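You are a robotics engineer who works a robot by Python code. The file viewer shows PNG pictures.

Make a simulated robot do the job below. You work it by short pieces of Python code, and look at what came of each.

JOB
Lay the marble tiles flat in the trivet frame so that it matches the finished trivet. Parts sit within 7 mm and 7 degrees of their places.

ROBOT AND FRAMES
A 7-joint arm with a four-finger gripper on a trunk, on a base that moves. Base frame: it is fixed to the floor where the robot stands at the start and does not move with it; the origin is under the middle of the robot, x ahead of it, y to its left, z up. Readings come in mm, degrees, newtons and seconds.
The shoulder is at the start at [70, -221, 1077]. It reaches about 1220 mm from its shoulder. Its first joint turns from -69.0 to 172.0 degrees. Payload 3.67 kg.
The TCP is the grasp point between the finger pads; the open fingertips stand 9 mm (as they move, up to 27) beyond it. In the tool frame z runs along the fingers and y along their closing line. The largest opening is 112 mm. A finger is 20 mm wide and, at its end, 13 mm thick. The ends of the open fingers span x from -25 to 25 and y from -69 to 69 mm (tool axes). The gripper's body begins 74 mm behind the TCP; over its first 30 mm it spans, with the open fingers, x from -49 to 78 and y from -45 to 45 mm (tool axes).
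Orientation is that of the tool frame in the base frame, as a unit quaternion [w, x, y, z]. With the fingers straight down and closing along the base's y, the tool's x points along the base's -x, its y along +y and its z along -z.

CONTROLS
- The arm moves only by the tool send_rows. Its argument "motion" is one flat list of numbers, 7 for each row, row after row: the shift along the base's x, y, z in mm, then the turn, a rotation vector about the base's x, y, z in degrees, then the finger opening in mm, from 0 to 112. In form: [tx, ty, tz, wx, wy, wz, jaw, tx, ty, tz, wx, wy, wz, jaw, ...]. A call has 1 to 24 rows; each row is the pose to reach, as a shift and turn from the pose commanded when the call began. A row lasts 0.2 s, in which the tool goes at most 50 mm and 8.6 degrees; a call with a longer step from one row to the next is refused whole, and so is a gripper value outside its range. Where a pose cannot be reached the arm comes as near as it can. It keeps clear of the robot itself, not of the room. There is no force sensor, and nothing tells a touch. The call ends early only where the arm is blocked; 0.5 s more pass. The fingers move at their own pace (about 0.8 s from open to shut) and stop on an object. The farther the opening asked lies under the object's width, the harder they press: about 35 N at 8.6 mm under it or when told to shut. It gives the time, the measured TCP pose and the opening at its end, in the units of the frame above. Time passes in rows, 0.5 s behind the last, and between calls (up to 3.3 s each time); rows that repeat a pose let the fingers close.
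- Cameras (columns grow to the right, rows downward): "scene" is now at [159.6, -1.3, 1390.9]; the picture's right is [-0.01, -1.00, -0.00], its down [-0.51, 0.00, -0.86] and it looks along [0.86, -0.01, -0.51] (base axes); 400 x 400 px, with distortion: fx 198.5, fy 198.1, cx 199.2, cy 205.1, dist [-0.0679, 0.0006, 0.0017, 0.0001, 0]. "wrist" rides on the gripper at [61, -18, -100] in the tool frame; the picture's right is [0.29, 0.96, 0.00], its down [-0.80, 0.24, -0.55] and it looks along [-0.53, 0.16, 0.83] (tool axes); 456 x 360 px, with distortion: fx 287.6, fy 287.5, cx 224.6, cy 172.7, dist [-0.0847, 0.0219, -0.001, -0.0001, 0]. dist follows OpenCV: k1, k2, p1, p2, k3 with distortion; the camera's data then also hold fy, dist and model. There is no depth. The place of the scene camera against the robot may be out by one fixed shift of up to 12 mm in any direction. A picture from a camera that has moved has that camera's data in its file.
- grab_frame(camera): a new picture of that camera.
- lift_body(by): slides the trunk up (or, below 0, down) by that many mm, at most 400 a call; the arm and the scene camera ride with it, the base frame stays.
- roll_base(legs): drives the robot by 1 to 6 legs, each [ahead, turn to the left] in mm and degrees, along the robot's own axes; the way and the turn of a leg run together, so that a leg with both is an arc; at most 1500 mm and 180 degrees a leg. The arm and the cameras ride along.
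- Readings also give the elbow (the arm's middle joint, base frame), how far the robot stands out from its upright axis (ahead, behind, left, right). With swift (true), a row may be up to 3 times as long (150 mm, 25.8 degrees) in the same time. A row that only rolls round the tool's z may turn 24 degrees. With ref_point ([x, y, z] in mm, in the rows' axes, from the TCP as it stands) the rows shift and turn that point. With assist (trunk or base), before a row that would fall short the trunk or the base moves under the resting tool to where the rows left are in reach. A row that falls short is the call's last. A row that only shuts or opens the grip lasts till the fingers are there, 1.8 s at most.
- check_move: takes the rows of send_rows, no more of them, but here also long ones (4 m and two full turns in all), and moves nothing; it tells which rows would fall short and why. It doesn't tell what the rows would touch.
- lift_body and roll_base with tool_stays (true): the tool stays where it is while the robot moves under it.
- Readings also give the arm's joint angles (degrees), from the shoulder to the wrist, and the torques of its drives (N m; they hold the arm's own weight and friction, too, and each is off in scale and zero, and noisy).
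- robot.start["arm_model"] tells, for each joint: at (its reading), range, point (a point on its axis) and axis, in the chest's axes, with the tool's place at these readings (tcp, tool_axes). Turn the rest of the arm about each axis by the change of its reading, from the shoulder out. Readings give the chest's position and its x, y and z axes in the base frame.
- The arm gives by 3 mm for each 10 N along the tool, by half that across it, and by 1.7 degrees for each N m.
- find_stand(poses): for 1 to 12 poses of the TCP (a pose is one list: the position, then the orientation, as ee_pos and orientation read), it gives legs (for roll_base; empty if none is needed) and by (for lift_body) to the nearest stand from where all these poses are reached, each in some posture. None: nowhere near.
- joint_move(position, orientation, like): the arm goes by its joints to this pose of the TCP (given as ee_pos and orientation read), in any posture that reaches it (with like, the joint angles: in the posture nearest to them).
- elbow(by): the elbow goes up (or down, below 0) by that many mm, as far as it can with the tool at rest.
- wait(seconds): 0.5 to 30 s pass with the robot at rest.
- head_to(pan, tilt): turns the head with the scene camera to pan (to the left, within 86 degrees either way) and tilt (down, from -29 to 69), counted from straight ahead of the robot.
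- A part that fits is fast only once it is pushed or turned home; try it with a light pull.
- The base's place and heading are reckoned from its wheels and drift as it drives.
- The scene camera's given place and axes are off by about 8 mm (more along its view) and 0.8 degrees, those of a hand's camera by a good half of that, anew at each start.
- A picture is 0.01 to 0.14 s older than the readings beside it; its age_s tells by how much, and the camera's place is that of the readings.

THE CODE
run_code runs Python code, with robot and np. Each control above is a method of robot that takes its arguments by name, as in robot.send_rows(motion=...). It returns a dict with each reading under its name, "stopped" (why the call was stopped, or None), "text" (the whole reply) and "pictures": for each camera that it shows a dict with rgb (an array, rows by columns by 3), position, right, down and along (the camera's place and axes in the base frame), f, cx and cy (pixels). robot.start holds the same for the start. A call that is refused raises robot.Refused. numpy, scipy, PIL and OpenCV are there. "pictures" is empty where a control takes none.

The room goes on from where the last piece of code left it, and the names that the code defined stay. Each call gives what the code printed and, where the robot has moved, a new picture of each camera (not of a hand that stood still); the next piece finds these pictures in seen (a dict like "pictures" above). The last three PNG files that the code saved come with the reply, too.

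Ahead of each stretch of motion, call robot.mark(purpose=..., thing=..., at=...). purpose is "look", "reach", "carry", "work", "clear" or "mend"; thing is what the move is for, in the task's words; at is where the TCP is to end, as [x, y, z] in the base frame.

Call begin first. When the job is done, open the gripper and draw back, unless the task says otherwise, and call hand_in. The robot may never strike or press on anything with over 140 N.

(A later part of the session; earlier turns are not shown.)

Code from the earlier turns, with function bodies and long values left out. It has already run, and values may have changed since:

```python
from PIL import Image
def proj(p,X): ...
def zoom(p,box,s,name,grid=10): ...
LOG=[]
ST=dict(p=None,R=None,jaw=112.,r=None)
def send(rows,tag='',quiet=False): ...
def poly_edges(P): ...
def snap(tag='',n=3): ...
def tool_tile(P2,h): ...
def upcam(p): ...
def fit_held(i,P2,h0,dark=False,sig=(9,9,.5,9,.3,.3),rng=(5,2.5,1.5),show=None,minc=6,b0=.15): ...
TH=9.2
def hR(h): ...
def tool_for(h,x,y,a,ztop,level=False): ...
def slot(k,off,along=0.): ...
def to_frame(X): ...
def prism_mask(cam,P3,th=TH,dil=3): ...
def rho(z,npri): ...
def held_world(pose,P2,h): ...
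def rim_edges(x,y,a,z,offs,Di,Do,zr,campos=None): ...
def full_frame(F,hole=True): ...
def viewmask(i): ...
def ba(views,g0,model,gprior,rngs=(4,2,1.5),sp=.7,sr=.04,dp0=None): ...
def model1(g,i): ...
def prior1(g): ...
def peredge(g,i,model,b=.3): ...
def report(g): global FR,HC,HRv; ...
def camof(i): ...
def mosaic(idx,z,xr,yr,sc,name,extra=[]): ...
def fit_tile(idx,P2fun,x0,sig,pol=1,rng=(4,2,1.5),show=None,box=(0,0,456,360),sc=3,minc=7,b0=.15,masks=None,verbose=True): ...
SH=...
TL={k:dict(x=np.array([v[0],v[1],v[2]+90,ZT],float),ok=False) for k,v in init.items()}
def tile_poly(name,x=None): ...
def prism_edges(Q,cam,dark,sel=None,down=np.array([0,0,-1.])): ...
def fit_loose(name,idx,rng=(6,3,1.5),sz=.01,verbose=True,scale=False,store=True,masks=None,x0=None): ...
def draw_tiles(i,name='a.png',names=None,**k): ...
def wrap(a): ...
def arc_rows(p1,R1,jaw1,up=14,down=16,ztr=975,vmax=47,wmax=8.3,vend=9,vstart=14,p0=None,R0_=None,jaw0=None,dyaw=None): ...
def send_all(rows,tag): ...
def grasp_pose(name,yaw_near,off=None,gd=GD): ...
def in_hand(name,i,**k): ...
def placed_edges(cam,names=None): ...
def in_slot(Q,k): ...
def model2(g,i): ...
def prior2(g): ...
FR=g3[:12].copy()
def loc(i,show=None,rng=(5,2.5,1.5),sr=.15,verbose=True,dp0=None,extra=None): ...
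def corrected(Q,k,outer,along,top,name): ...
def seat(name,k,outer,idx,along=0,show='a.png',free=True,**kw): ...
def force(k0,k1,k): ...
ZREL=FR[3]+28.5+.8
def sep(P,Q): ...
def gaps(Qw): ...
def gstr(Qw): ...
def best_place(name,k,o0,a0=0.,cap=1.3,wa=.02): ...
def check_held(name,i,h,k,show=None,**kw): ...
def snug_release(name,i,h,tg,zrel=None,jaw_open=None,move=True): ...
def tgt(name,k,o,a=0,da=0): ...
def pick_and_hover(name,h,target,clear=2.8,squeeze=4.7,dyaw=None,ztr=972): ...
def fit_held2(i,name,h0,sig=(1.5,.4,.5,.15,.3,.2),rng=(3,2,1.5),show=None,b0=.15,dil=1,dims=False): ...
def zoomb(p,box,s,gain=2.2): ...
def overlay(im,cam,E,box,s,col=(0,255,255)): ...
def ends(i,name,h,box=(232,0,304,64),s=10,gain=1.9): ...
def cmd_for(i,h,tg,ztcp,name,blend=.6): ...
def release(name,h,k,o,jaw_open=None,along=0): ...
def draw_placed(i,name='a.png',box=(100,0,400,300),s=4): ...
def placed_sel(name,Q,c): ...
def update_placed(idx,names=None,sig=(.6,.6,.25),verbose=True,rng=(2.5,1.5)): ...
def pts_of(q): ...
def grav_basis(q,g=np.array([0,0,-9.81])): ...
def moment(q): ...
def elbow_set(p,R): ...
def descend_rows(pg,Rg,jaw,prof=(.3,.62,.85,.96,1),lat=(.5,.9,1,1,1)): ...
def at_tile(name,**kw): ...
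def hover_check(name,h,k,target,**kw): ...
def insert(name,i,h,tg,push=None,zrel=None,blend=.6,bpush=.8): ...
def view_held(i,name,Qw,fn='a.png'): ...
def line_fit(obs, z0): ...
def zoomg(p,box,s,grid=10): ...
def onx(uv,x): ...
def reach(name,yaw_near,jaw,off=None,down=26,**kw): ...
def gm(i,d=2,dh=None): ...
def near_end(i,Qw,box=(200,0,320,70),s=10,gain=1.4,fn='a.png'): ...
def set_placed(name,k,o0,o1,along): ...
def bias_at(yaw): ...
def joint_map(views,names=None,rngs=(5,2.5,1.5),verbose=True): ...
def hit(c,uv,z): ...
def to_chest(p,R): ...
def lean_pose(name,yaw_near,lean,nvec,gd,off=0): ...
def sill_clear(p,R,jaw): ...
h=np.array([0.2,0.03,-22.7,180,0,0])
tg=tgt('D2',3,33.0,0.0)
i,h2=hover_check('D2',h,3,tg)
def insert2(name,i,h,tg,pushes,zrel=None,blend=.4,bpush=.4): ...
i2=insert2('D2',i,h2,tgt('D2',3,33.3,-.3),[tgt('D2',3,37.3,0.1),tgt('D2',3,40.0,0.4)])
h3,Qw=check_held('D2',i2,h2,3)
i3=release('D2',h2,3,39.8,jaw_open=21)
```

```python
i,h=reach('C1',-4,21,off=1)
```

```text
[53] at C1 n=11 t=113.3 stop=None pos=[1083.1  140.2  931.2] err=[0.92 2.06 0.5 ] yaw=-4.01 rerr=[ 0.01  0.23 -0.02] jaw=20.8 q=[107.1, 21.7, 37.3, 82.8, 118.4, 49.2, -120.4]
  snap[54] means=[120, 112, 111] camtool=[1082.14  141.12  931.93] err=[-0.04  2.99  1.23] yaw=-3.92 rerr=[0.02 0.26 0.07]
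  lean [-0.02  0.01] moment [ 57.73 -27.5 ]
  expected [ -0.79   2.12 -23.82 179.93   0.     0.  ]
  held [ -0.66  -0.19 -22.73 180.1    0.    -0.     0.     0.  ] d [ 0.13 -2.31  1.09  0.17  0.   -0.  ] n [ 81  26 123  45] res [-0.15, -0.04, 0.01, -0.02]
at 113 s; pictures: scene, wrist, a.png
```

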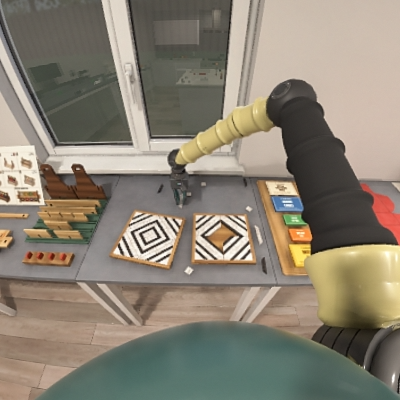

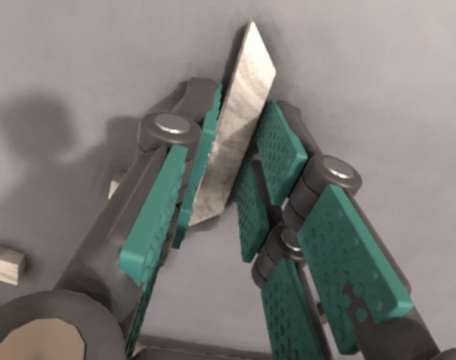

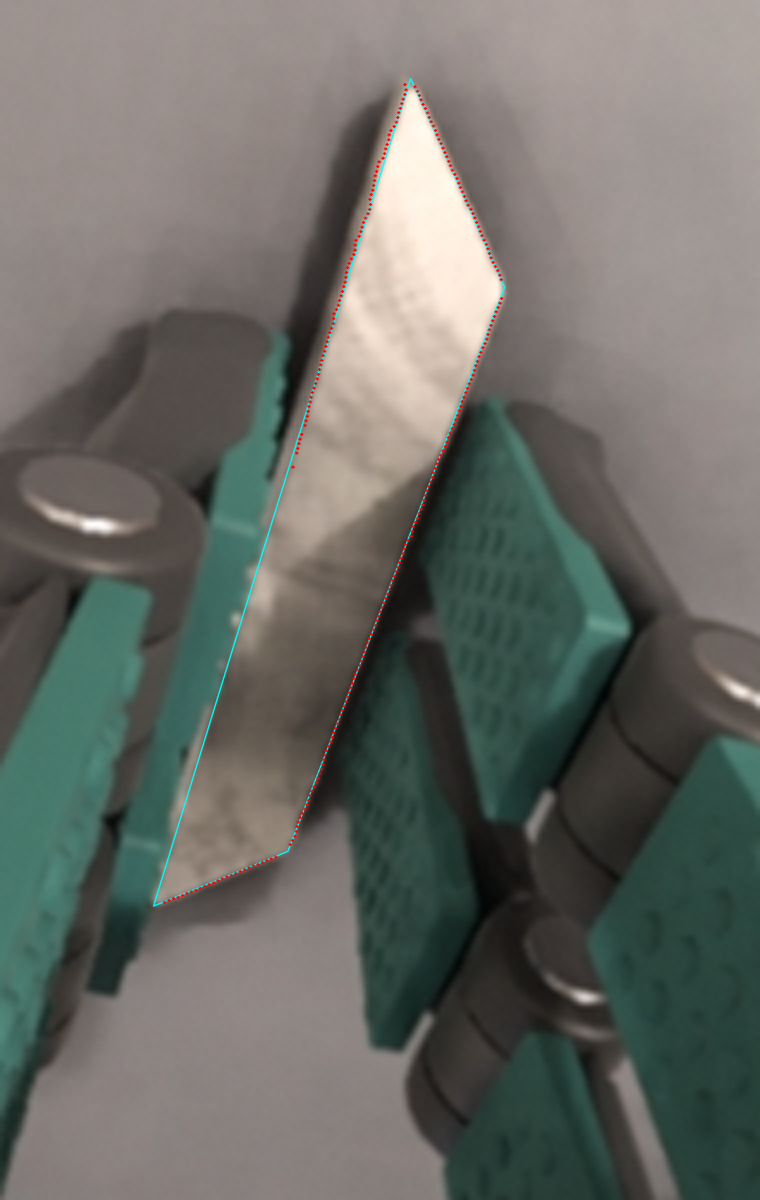

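```python
h=np.array([-.6,0.03,-22.6,180,0,0])
tg=best_place('C1',0,52.6,cap=2.0)
i,h2=hover_check('C1',h,0,tg)
```

```text
best C1 [52.32  0.69  0.14] {'B1': 2.09, 'B3': 3.72, 'B2': 1.66, 'C3': 1.75, 'C2': 3.37, 'D2': 1.7}
[54] over slot C1 n=12 t=116.3 stop=None pos=[876.  -64.5 951.7] err=[1.09 0.61 1.43] yaw=39.15 rerr=[-0.03 -0.25 -0.28] jaw=15.2 q=[124.6, 45.0, 21.9, 120.8, 92.1, 42.8, -145.9]
  snap[55] means=[122, 125, 127] camtool=[875.32 -62.88 951.61] err=[0.41 2.23 1.35] yaw=39.20 rerr=[-0.04 -0.24 -0.24]
  lean [-0.02  0.04] moment [ 41.58 -42.08]
  loc[55] dp=[-1.2  -2.17  0.01  0.05 -0.05 -0.06  0.34] n=822 med=0.046 sd=[0.1  0.08 0.06 0.03] true-cmd=[-0.79  0.05  1.36] rot-cmd=[ 0.01 -0.3  -0.3 ]
  held [ -1.25  -0.01 -22.19 180.09   0.02  -0.02  -0.     0.  ] d [-0.65 -0.04  0.41  0.09  0.02 -0.02] n [53 16 45 45] res [-0.4, 0.02, -0.3, 0.02]
  A1 k2 outer 80.19 80.25 along -0.11 moved [ 0.07 -0.08 -0.04] n [[47, 0, 57]]
  A3 k0 outer 80.20 80.28 along 0.23 moved [-0.15  0.18 -0.06] n [[56, 0, 37]]
  A2 k3 outer 80.67 80.22 along -0.07 moved [-0.01 -0.01  0.  ] n [[0, 0, 55]]
  A4 k1 outer 80.34 79.99 along 0.05 moved [0.   0.   0.01] n [[10, 0, 17]]
  B2 k0 outer 65.88 65.85 along 0.08 moved [-0.01  0.01 -0.12] n [[27]]
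  B4 k2 outer 66.55 66.11 along 0.43 moved [-0.05  0.06 -0.11] n [[68, 67]]
  C3 k1 outer 53.15 54.31 along 0.92 moved [ 0.01  0.01 -0.  ] n [[8]]
  C2 k3 outer 54.15 54.29 along 0.00 moved [ 0.41 -0.27 -0.15] n [[104, 25, 76, 15]]
  D2 k3 outer 38.79 37.57 along 1.06 moved [0.27 0.16 0.  ] n [[9, 47, 6]]
[[52.32, -50.72, 12.87], [52.46, 52.38, 13.32], [37.94, 37.9, 13.22], [37.84, -36.2, 12.89]] {'B1': 1.97, 'B3': 3.85, 'B2': 1.49, 'C3': 1.85, 'C2': 3.06, 'D2': 1.52}
at 116 s; pictures: scene, wrist, a.png
```

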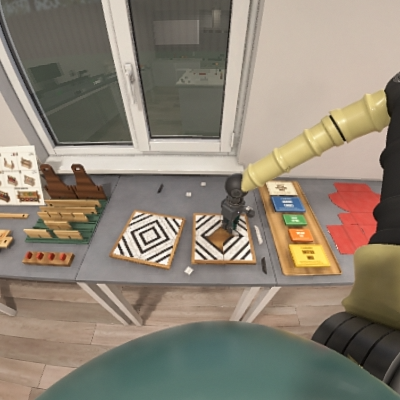

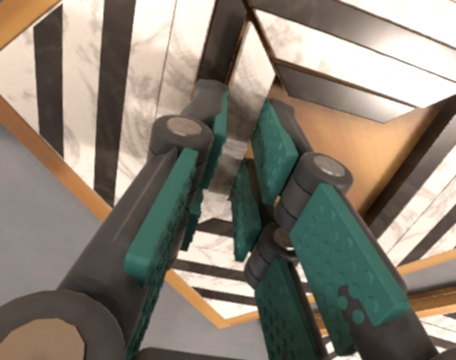

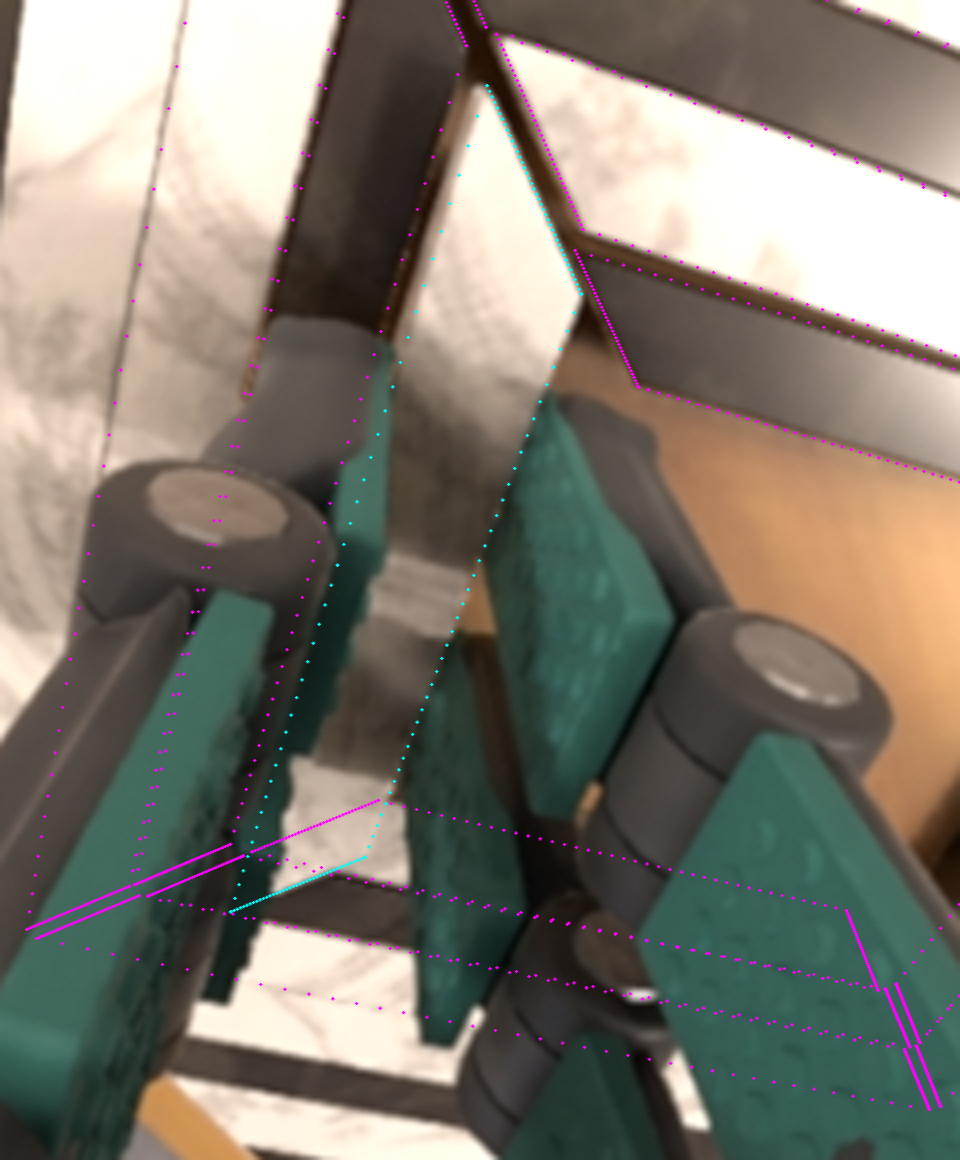

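```python
print(bias_at(39))
tg=best_place('C1',0,52.4,cap=2.0)
i2=insert('C1',i,h2,tg,push=tgt('C1',0,54.1,0.4),blend=.4,bpush=.4)
h3,Qw=check_held('C1',i2,h2,0); view_held(i2,'C1',Qw)
```

```text
[-0.35  0.45  0.7 ]
  best C1 [52.37  0.93  0.02] {'B1': 1.87, 'B3': 3.95, 'B2': 1.59, 'C3': 1.71, 'C2': 3.15, 'D2': 1.61}
  insert [[-0.0, -0.09, -1.81], [-0.0, -0.09, -3.81], [-0.0, -0.09, -5.7], [0.68, -1.76, -5.7]]
[55] in C1 n=4 t=117.5 stop=None pos=[876.5 -65.2 945.8] err=[0.9  1.66 1.23] yaw=39.26 rerr=[ 0.08 -0.22 -0.13] jaw=15.2 q=[124.0, 45.0, 21.8, 120.5, 91.7, 42.4, -145.9]
  snap[56] means=[111, 120, 102] camtool=[876.39 -66.02 944.28] err=[ 0.79  0.85 -0.3 ] yaw=39.27 rerr=[ 0.02 -0.09 -0.12]
  loc[56] dp=[-1.53 -0.44  0.97  0.01 -0.22 -0.15  0.34] n=796 med=0.044 sd=[0.1  0.07 0.05 0.04] true-cmd=[-0.74  0.41  0.68] rot-cmd=[ 0.03 -0.31 -0.28]
  held [ -1.06   0.13 -21.75 180.18   0.02  -0.04   0.     0.  ] d [ 0.19  0.14  0.44  0.09  0.01 -0.02] n [53  7 46 45] res [-0.49, 0.78, -0.26, -0.01]
[[54.07, -51.21, 6.9], [54.07, 51.88, 7.41], [39.57, 37.38, 7.3], [39.57, -36.71, 6.94]] {'B1': 3.39, 'B3': 3.35, 'B2': -0.12, 'C3': 3.34, 'C2': 3.93, 'D2': 2.52} tcp z 945.25
at 117 s; pictures: scene, wrist, a.png
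```

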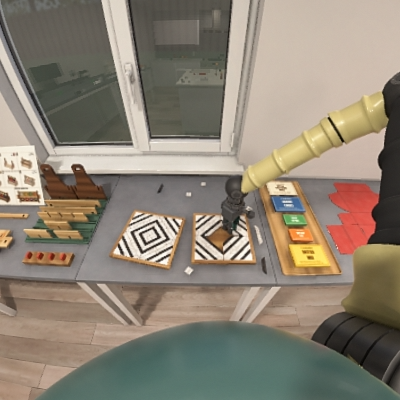

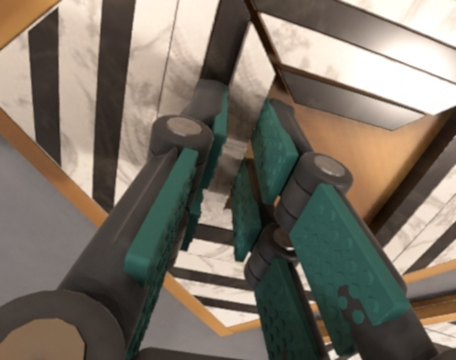

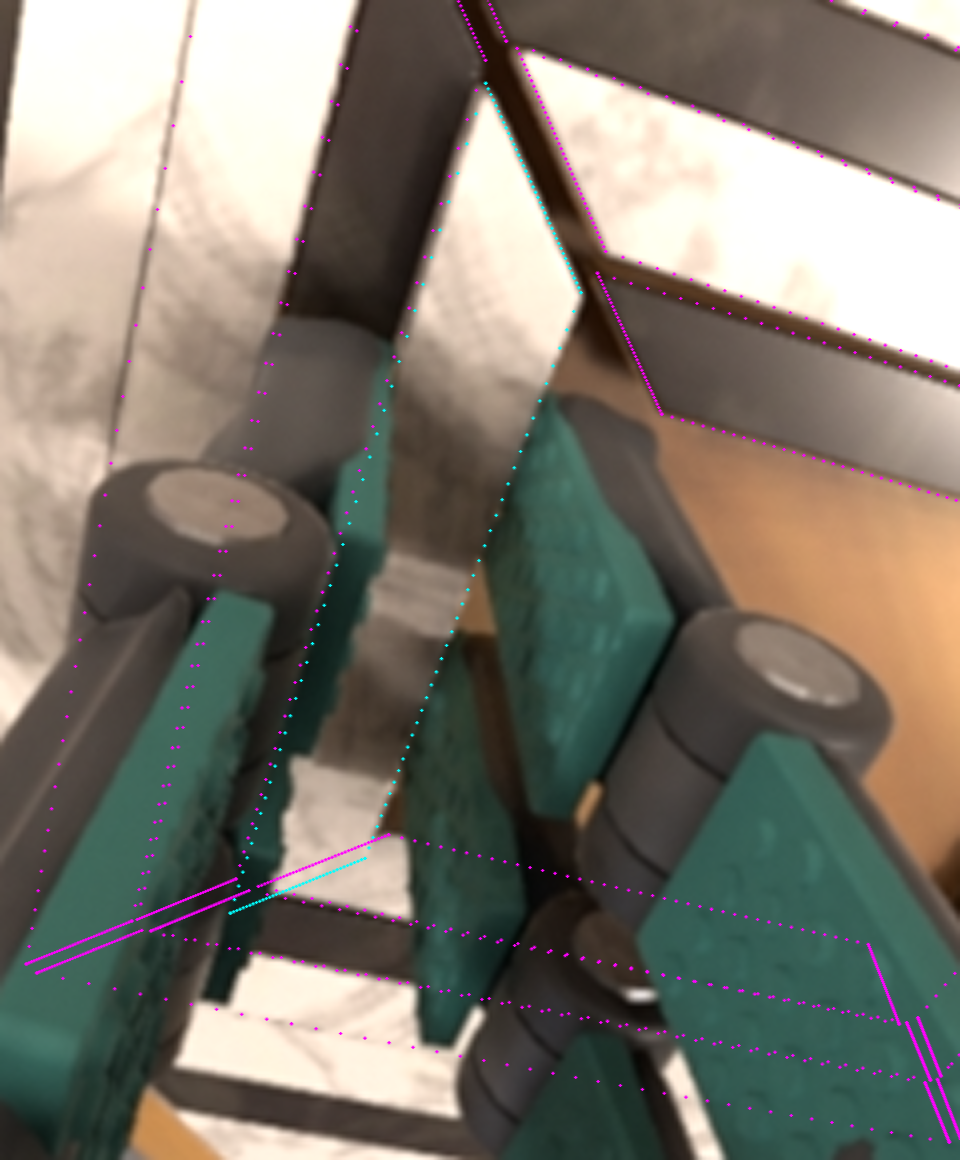

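```python
i3=release('C1',h2,0,54,jaw_open=21); update_placed([i3],['C1','C2','D2'],sig=(1,1,.4),rng=(3,2,1.5)); draw_placed(i3)
```

```text
[56] open C1 n=1 t=118.0 stop=None pos=[876.8 -65.7 945.4] err=[1.2  1.16 0.83] yaw=39.15 rerr=[ 0.08 -0.22 -0.24] jaw=20.7 q=[124.0, 45.1, 21.8, 120.4, 91.7, 42.4, -146.0]
  snap[57] means=[109, 116, 118] camtool=[874.7  -65.88 945.19] err=[-0.89  0.99  0.62] yaw=39.36 rerr=[ 0.07 -0.2  -0.04]
  loc[57] dp=[ 0.45 -1.19  0.24  0.01 -0.09 -0.19  0.33] n=797 med=0.043 sd=[0.1  0.07 0.05 0.03] true-cmd=[-0.45 -0.2   0.87] rot-cmd=[ 0.08 -0.29 -0.22]
  C1 k0 outer 53.88 53.50 along 0.61 moved [-0.11  0.23  0.3 ] n [[34, 14, 62, 25]]
  C2 k3 outer 54.18 54.35 along 0.16 moved [ 0.07 -0.15 -0.01] n [[100, 26, 78, 9]]
  D2 k3 outer 38.92 37.57 along 0.99 moved [-0.1   0.02  0.1 ] n [[6, 48, 8]]
at 118 s; pictures: scene, wrist, a.png
```

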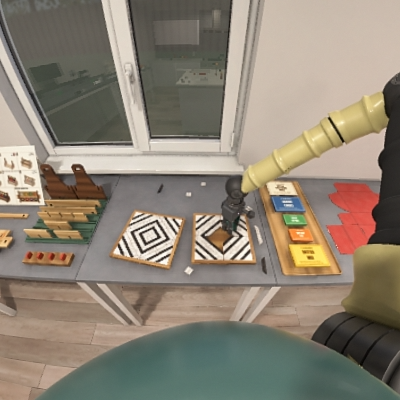

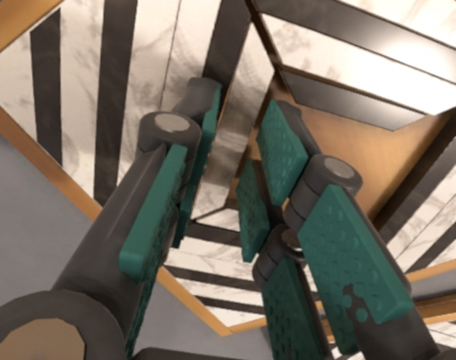

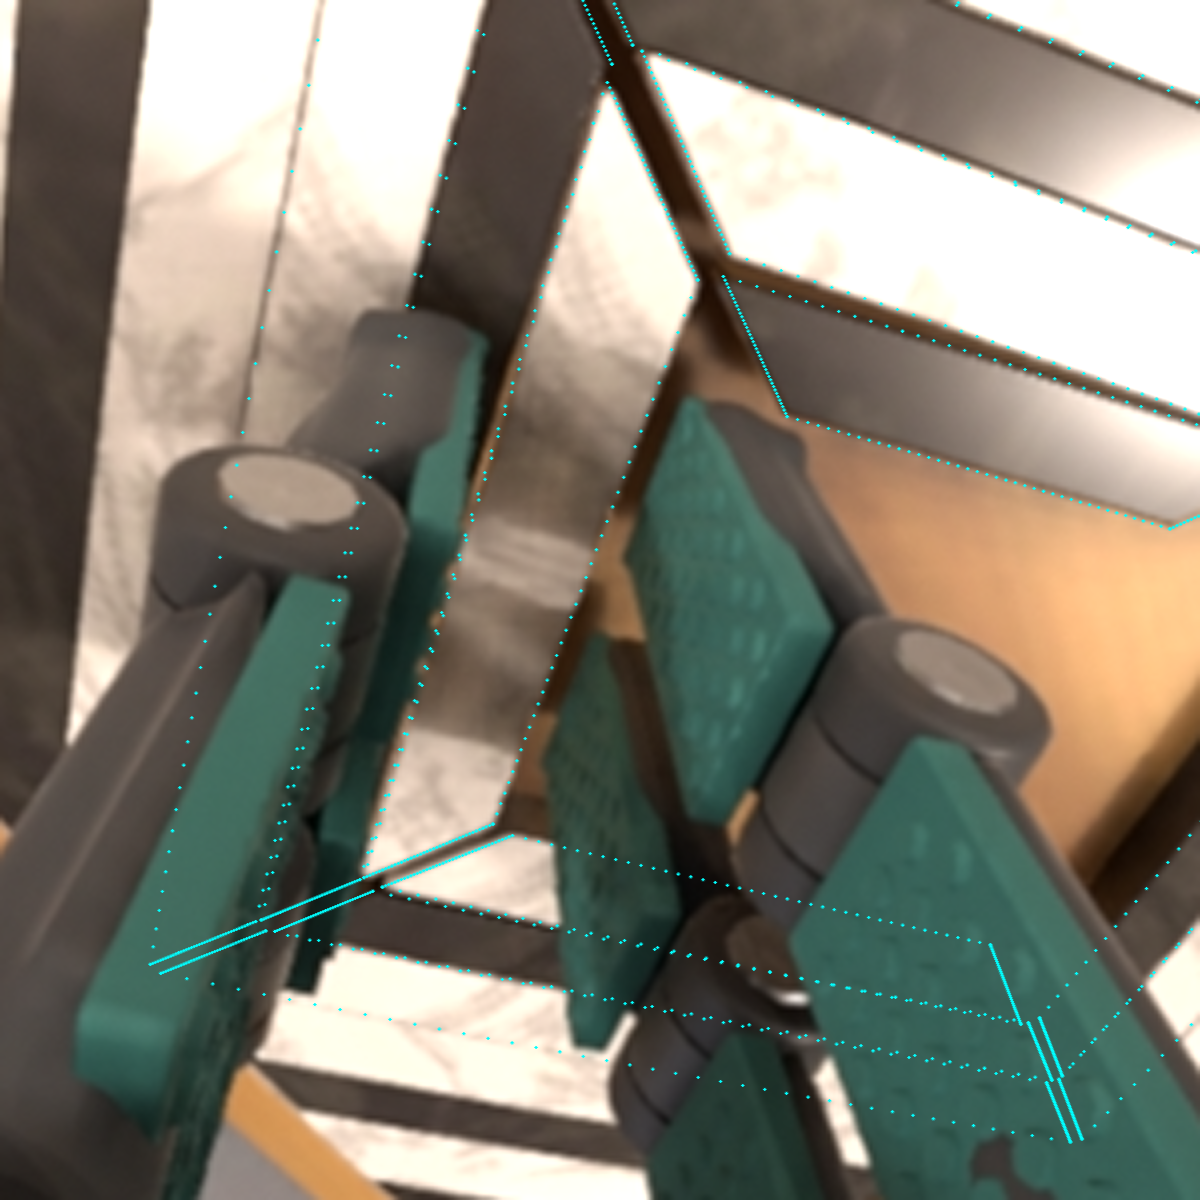

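```python
def vis(name,i):
    c=camof(i); Q=tile_poly(name); uv=proj(c,np.r_[Q,Q.mean(0)[None]]); m=gm(i)
    if ((Q.mean(0)-c['position'])@c['along'])<=0: return 0
    ok=[(2<u<453 and 2<v<357 and m[int(v),int(u)]) for u,v in uv]
    return sum(ok)
m=gm(50); print(m.dtype,m.mean(),m[10,10],m[340,60])
for name in ['C4','D1','D3','D4','E1','E2','E3','E4']:
    print(name,[(i,int(vis(name,i))) for i in range(29,len(LOG)) if vis(name,i)>=2])
```

```text
bool 0.3833455165692008 False True
C4 [(31, 2), (32, 2), (33, 2), (35, 3), (36, 3), (37, 3), (47, 3), (48, 3), (49, 3), (51, 2), (52, 3), (53, 3)]
D1 [(54, 5)]
D3 [(29, 5), (30, 5), (38, 3)]
D4 [(35, 4), (36, 4), (37, 4)]
E1 [(34, 2), (39, 5), (40, 2), (41, 2), (54, 4)]
E2 [(43, 4), (44, 2), (45, 2), (50, 5), (55, 4), (56, 3), (57, 3)]
E3 [(43, 5), (44, 5), (45, 4), (52, 2), (53, 2)]
E4 []
at 118 s; pictures: none, as the robot has not moved
```

```python
def vis(name,i):
    c=camof(i); Q=tile_poly(name); uv=proj(c,np.r_[Q,Q.mean(0)[None]]); m=gm(i)
    if ((Q.mean(0)-c['position'])@c['along'])<=0: return 0
    return sum([(2<u<453 and 2<v<357 and not m[int(v),int(u)]) for u,v in uv])
for name in ['C4','D1','D3','D4','E1','E2','E3','E4']:
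    V=[i for i in range(29,len(LOG)) if vis(name,i)>=3]
    print(name,TL[name]['x'],[(i,int(vis(name,i))) for i in V])
    if V: fit_loose(name,V,store=False,rng=(4,2,1.5))
```

```text
C4 [ 845.2  -194.29  177.41  908.1 ] [(31, 3), (32, 3), (33, 3), (51, 3)]
  C4 [ 845.29 -194.64  177.33  908.1     0.      0.  ] n [42, 44, 46, 106] med 0.1 sd [0.09 0.06 0.1  0.01]
D1 [1191.35  244.78  162.84  908.1 ] []
D3 [1203.88 -224.07  175.64  908.1 ] [(42, 5), (46, 4)]
  D3 [1202.1  -222.41  174.57  908.1    -0.     -0.  ] n [35, 174] med 0.19 sd [0.31 0.12 0.38 0.01]
D4 [ 702.27 -174.24   -9.85  908.1 ] []
E1 [1125.33   97.97   83.4   908.1 ] [(34, 3), (50, 3)]
  E1 [1124.3    99.15   83.95  908.11   -0.     -0.  ] n [31, 70] med 0.22 sd [0.06 0.04 0.33 0.01]
E2 [1202.78   13.48   77.54  908.1 ] [(34, 5)]
  E2 [1202.77   13.47   77.52  908.1     0.      0.  ] n [56] med 0.06 sd [0.13 0.12 0.84 0.01]
E3 [ 998.85 -189.88  131.09  908.1 ] [(29, 4), (30, 4), (31, 5), (32, 3), (33, 3), (47, 5), (48, 3), (49, 3), (51, 5), (52, 3), (53, 3)]
  E3 [ 998.85 -190.06  131.26  908.1    -0.     -0.  ] n [61, 90, 35, 19, 20, 39, 23, 22, 40, 26, 26] med 0.21 sd [0.05 0.05 0.32 0.01]
E4 [704.57 119.29 141.25 908.1 ] []
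at 118 s; pictures: none, as the robot has not moved
```

```python
TL['C4']['x'][:3]=[845.29,-194.6,177.33]
i,h=reach('C4',-3,21)
```

```text
[57] at C4 n=9 t=120.3 stop=None pos=[ 846.5 -194.6  932.8] err=[0.71 0.9  2.1 ] yaw=-2.75 rerr=[ 0.11 -0.12 -0.08] jaw=20.7 q=[134.1, 57.7, 7.7, 122.6, 87.6, 42.8, -114.9]
  snap[58] means=[119, 115, 117] camtool=[ 843.22 -193.8   932.39] err=[-2.57  1.7   1.69] yaw=-2.61 rerr=[0.06 0.02 0.06]
  lean [-0.02  0.04] moment [ 34.45 -50.27]
  expected [ -1.52  -0.78 -24.07   0.07   0.     0.  ]
  held [ -1.23  -1.1  -23.54   0.24   0.01   0.     0.     0.  ] d [ 0.29 -0.32  0.53  0.17  0.01  0.  ] n [173  45  48  24] res [-0.0, -0.06, 0.25, -0.0]
at 120 s; pictures: scene, wrist, a.png
```

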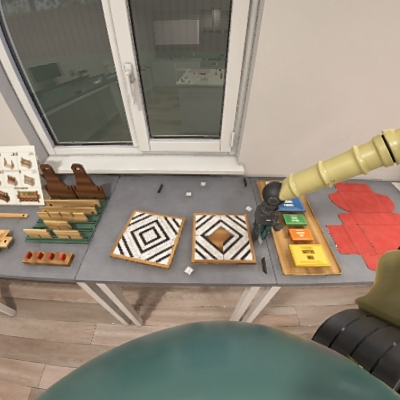

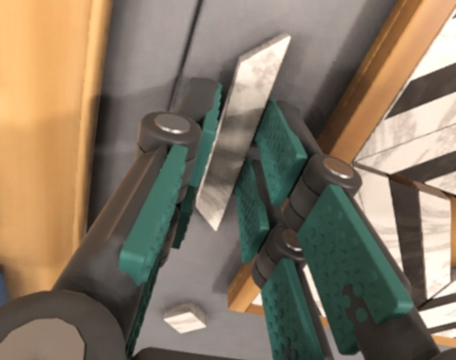

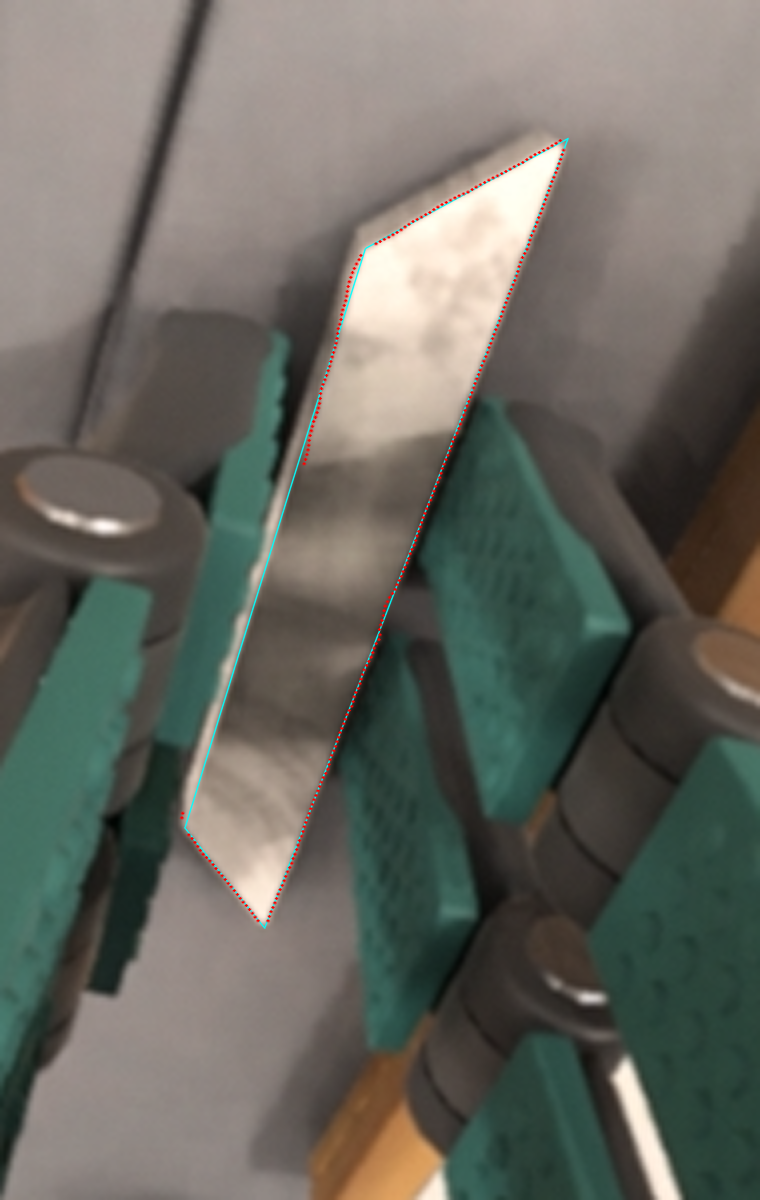

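```python
h=np.array([-1.2,0.03,-23.4,0,0,0])
tg=best_place('C4',2,52.6,cap=2.0)
i,h2=hover_check('C4',h,2,tg)
```

```text
best C4 [52.4   0.45  0.19] {'B1': 2.61, 'B3': 2.4, 'B4': 2.03, 'C3': 2.07, 'C2': 2.12, 'D2': 3.0}
[58] over slot C4 n=10 t=123.1 stop=None pos=[817.7   4.6 952.6] err=[1.27 0.99 1.53] yaw=39.77 rerr=[-0.11 -0.04  0.28] jaw=15.2 q=[122.7, 37.9, 25.0, 127.0, 87.1, 41.3, -131.3]
  snap[59] means=[116, 111, 111] camtool=[816.22   4.96 951.26] err=[-0.21  1.35  0.19] yaw=39.59 rerr=[-0.11  0.07  0.09]
  lean [-0.01  0.04] moment [ 42.21 -36.73]
  loc[59] dp=[-0.06 -0.28  0.65 -0.04 -0.11 -0.06  0.23] n=662 med=0.058 sd=[0.12 0.11 0.12 0.05] true-cmd=[-0.26  1.07  0.85] rot-cmd=[-0.15 -0.04  0.04]
  held [ -1.92  -0.12 -22.97   0.02   0.1   -0.01   0.     0.  ] d [-0.72 -0.15  0.43  0.02  0.1  -0.01] n [98 45 14 15] res [-0.03, -0.06, -0.64, -0.05]
  A1 k2 outer 80.52 80.36 along -0.09 moved [-0.14  0.16  0.08] n [[71, 1, 52]]
  A4 k1 outer 80.37 80.06 along 0.08 moved [ 0.02  0.05 -0.01] n [[40, 3, 66, 1]]
  C3 k1 outer 53.23 54.09 along 0.86 moved [ 0.   -0.11  0.16] n [[46, 0, 38, 13]]
  C2 k3 outer 54.19 53.83 along -0.38 moved [-0.17  0.61  0.29] n [[26, 0, 74, 25]]
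  D2 k3 outer 39.06 37.67 along 0.88 moved [-0.16  0.01  0.04] n [[3, 7]]
  C1 k0 outer 53.58 53.75 along 0.87 moved [ 0.22  0.21 -0.3 ] n [[84, 13, 76]]
[[53.15, -52.22, 12.58], [52.7, 50.88, 12.52], [38.26, 36.31, 12.57], [38.59, -37.79, 12.61]] {'B1': 1.46, 'B3': 3.55, 'B4': 1.46, 'C3': 1.59, 'C2': 2.88, 'D2': 4.18}
at 123 s; pictures: scene, wrist, a.png
```

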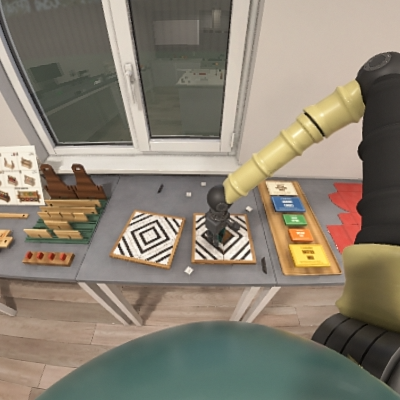

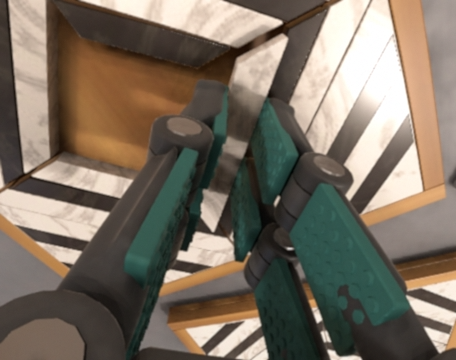

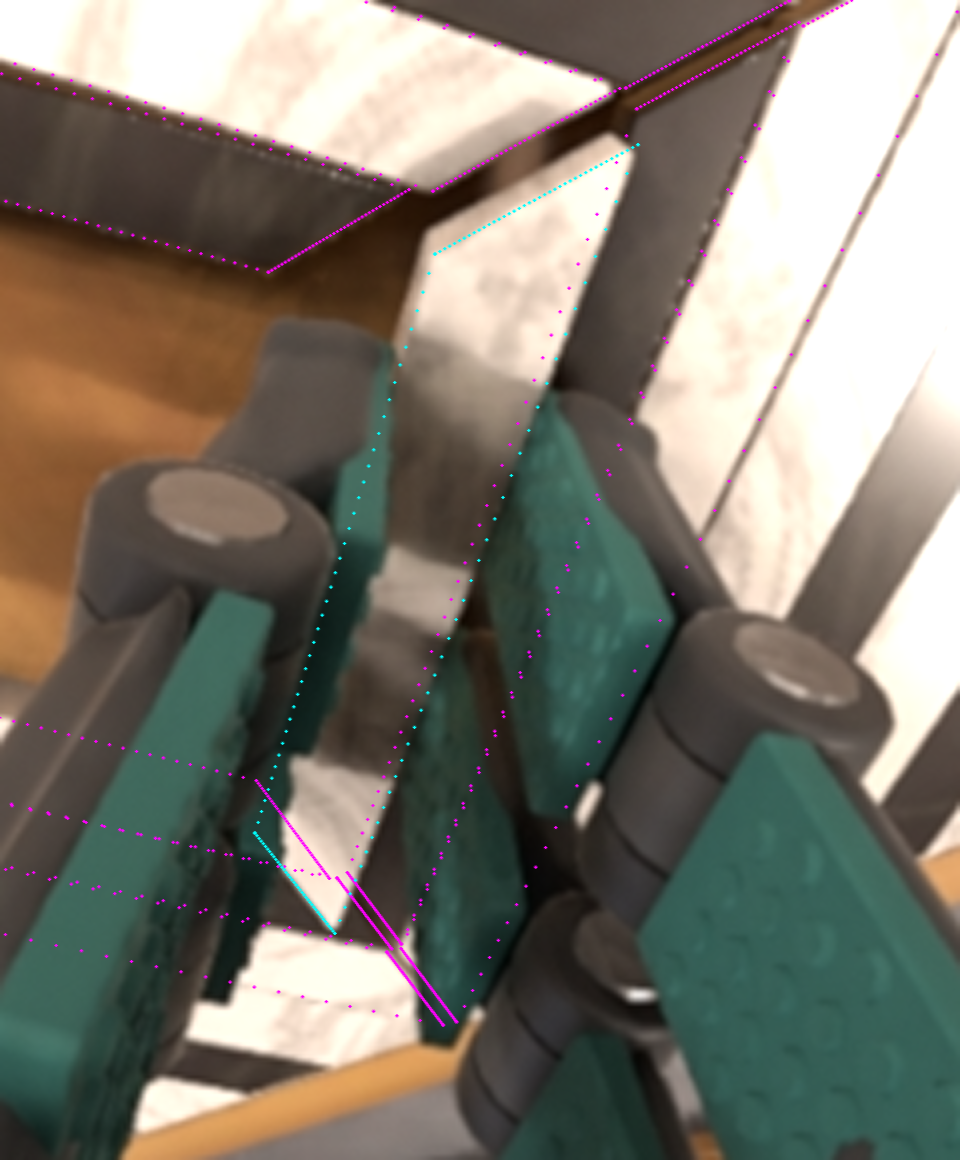

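```python
tg=best_place('C4',2,52.4,cap=2.0)
i2=insert('C4',i,h2,tg,push=tgt('C4',2,54.4,0.1),blend=.4,bpush=.4)
h3,Qw=check_held('C4',i2,h2,2); view_held(i2,'C4',Qw)
```

```text
best C4 [52.52  0.25  0.19] {'B1': 2.41, 'B3': 2.6, 'B4': 1.91, 'C3': 1.96, 'C2': 1.96, 'D2': 3.25}
  insert [[-0.43, -0.73, -1.51], [-0.43, -0.73, -3.51], [-0.43, -0.73, -6.19], [-1.51, 0.83, -6.19]]
[59] in C4 n=4 t=124.3 stop=None pos=[816.7   5.4 945.7] err=[1.78 0.97 0.82] yaw=39.26 rerr=[-0.25  0.03  0.  ] jaw=15.2 q=[122.0, 37.6, 24.9, 126.9, 86.2, 40.9, -130.0]
  snap[60] means=[111, 109, 114] camtool=[814.66   4.9  944.62] err=[-0.25  0.47 -0.25] yaw=39.20 rerr=[-0.17  0.19 -0.05]
  loc[60] dp=[-0.46  0.1   0.8  -0.06 -0.19  0.14  0.21] n=677 med=0.056 sd=[0.11 0.11 0.12 0.05] true-cmd=[-0.71  0.57  0.54] rot-cmd=[-0.24 -0.    0.08]
  held [ -1.8   -0.16 -23.1    0.05   0.01  -0.01  -0.     0.  ] d [ 0.12 -0.03 -0.13  0.03 -0.08 -0.01] n [98 45 17 16] res [-0.0, 0.06, -1.0, 0.36]
[[54.51, -50.77, 5.8], [54.34, 52.33, 6.05], [39.87, 37.8, 6.05], [39.98, -36.3, 5.88]] {'B1': 2.9, 'B3': 2.79, 'B4': -0.09, 'C3': 3.63, 'C2': 2.99, 'D2': 4.76} tcp z 945.42
at 124 s; pictures: scene, wrist, a.png
```

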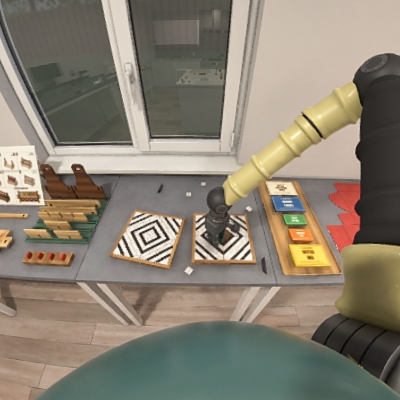

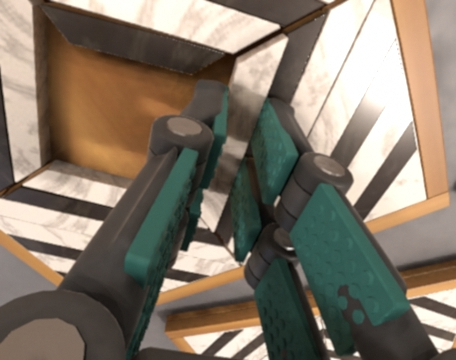

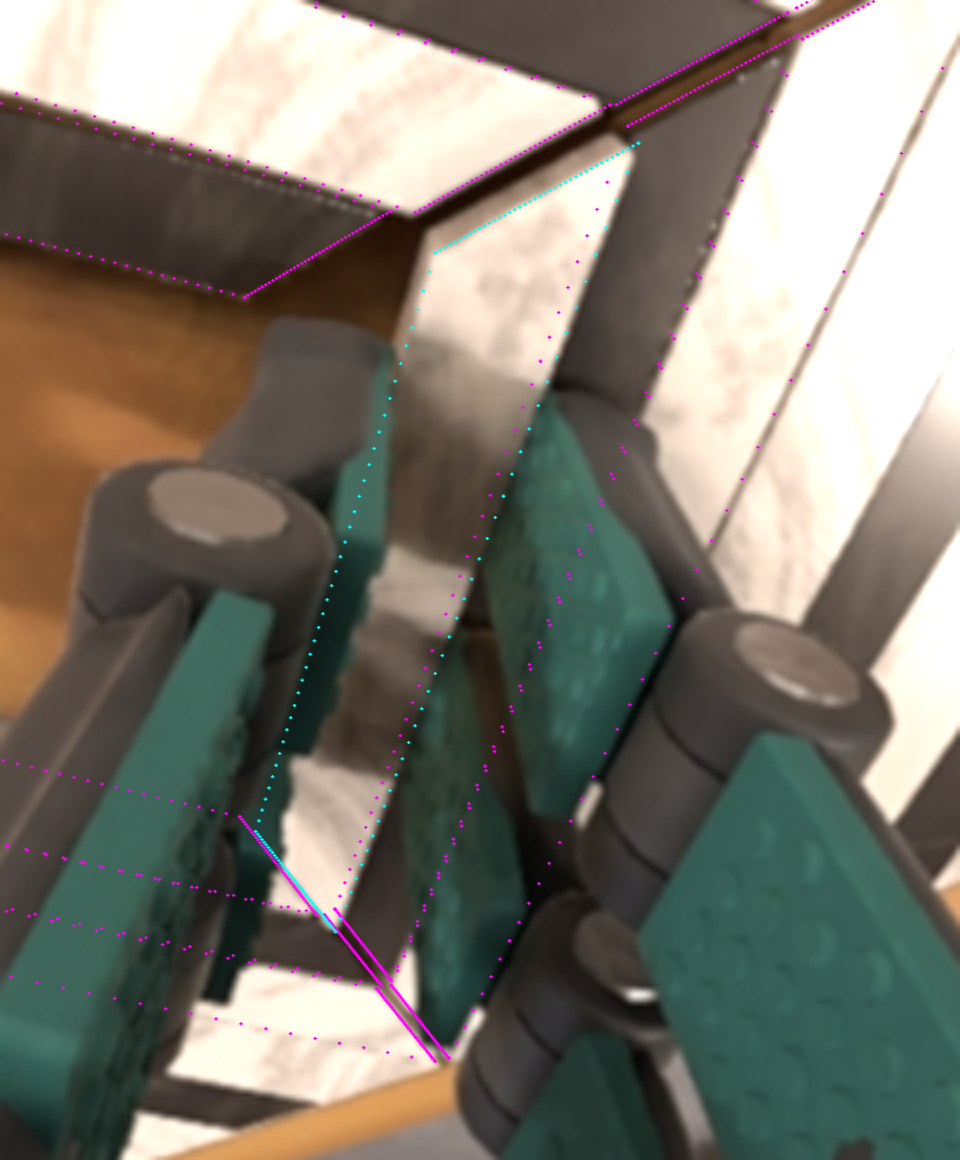

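```python
i3=release('C4',h2,2,54.4,jaw_open=19); update_placed([i3],['C4','C1','C2','C3','D2'],sig=(1,1,.4),rng=(3,2,1.5)); draw_placed(i3)
pss=[robot.grab_frame(camera='scene')['pictures']['scene'] for _ in range(4)]
ps=dict(pss[0]); ps['rgb']=np.mean([p['rgb'] for p in pss],0).astype(np.uint8)
zoom(ps,(215,145,275,200),16,'b.png',grid=5)
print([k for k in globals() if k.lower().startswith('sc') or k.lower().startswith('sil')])
```

```text
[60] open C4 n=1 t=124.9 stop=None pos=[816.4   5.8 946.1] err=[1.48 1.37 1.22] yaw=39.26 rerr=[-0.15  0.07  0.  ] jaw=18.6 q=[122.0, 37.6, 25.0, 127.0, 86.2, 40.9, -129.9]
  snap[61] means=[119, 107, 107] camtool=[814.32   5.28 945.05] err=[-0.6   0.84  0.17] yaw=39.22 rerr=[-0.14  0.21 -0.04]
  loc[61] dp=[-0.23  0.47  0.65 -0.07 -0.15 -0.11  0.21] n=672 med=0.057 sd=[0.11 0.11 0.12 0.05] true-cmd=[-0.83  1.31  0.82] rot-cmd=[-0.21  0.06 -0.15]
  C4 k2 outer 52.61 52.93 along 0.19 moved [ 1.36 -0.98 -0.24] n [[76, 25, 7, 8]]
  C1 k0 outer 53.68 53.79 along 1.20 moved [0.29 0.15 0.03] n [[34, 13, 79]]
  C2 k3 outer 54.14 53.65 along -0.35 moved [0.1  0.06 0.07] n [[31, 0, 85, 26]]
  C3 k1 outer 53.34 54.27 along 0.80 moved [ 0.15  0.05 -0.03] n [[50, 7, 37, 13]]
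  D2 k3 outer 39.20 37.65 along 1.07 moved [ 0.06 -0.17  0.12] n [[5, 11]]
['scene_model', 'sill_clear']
at 125 s; pictures: scene, wrist, a.png, b.png
```

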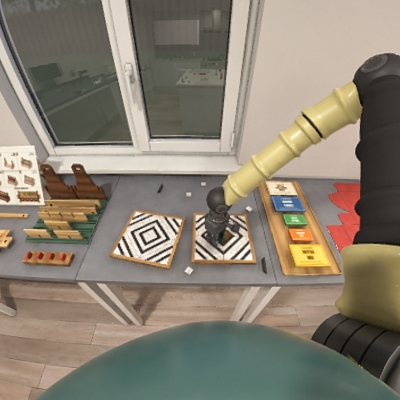

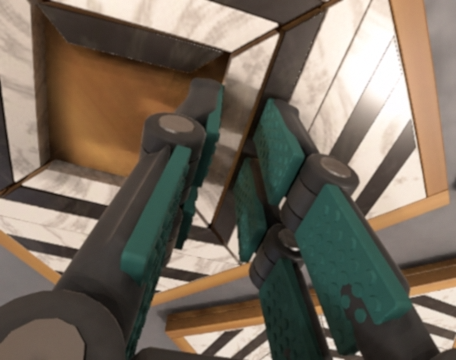

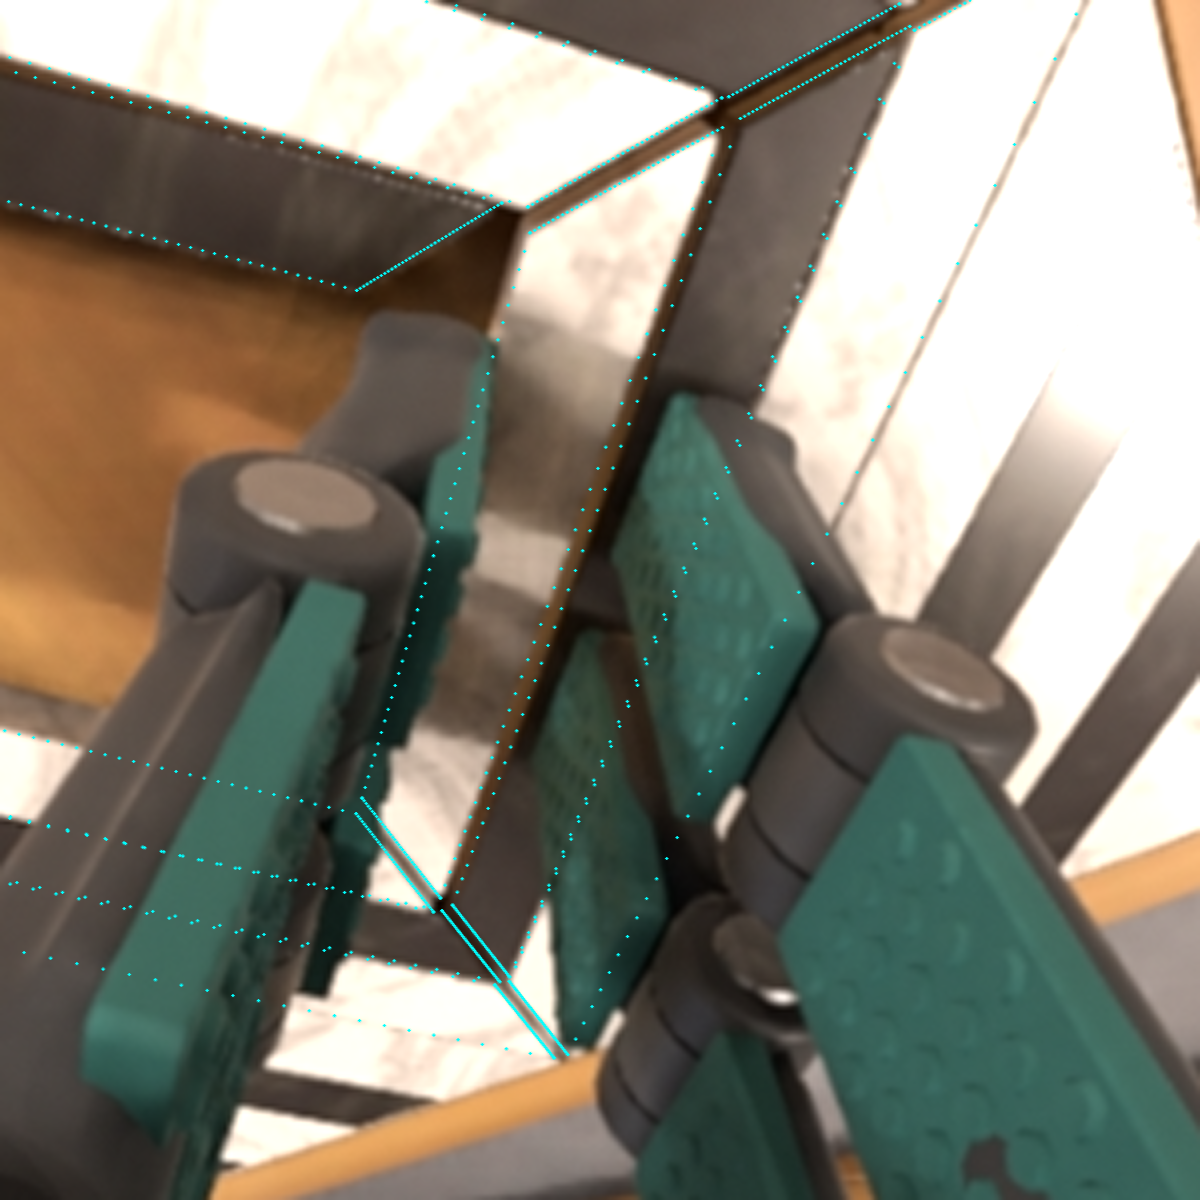

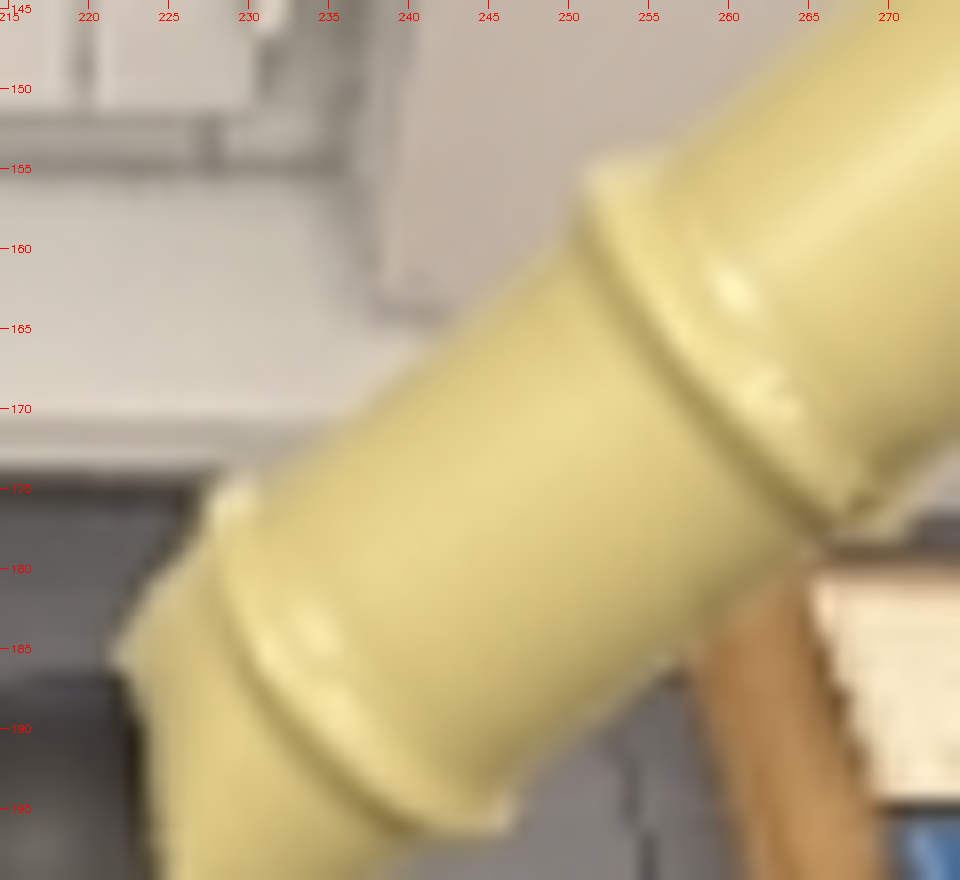

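```python
V=[i for i in range(0,len(LOG)) if vis('D1',i)>=2]; print([(i,LOG[i]['tag'],int(vis('D1',i))) for i in V])
ims=[]
for i in V[:8]+[54]:
    c=camof(i); uv=proj(c,tile_poly('D1')); u,v=uv.mean(0).astype(int); s=6
    x0,y0=int(np.clip(u-30,0,456-60)),int(np.clip(v-40,0,360-80)); box=(x0,y0,x0+60,y0+80)
    im=zoomb([LOG[i]['p']],box,5,1.2); overlay(im,c,poly_edges(tile_poly('D1')),box,5); ims.append(im)
Image.fromarray(np.hstack(ims)).save('a.png')
```

```text
[(0, 'W1', 5), (1, 'W1b', 5), (2, 'over frame', 4), (23, 'at B1', 3), (34, 'at B2', 2)]
at 125 s; pictures: a.png
```

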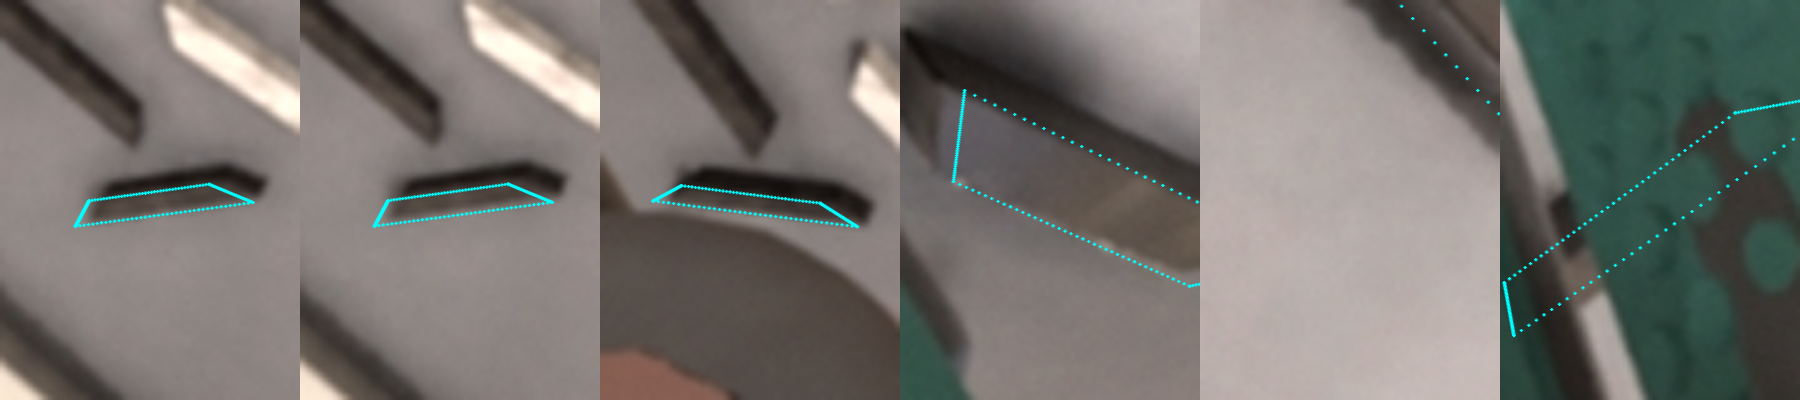

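```python
i,h=reach('D1',-17,19)
pss=[robot.grab_frame(camera='scene')['pictures']['scene'] for _ in range(4)]
ps=dict(pss[0]); ps['rgb']=np.mean([p['rgb'] for p in pss],0).astype(np.uint8); PS1=ps
zoom(ps,(215,145,275,200),16,'b.png',grid=5)
```

```text
[61] at D1 n=13 t=128.0 stop=None pos=[1194.   246.3  931.1] err=[2.15 2.42 0.4 ] yaw=-17.14 rerr=[-0.19  0.26  0.03] jaw=19.2 q=[96.5, 8.7, 43.6, 51.1, 127.4, 61.5, -120.1]
  snap[62] means=[114, 120, 106] camtool=[1191.42  246.49  931.6 ] err=[-0.43  2.61  0.9 ] yaw=-17.07 rerr=[-0.06  0.27  0.09]
  lean [-0.01  0.01] moment [ 64.32 -18.93]
  expected [ -0.53   1.6  -23.5   -0.09   0.     0.  ]
  held [  0.29   2.39 -23.55   0.01   0.    -0.     0.    -0.  ] d [ 0.82  0.79 -0.04  0.1   0.   -0.  ] n [ 0 14  0  2] res [0.02, -0.02]
at 128 s; pictures: scene, wrist, a.png, b.png
```

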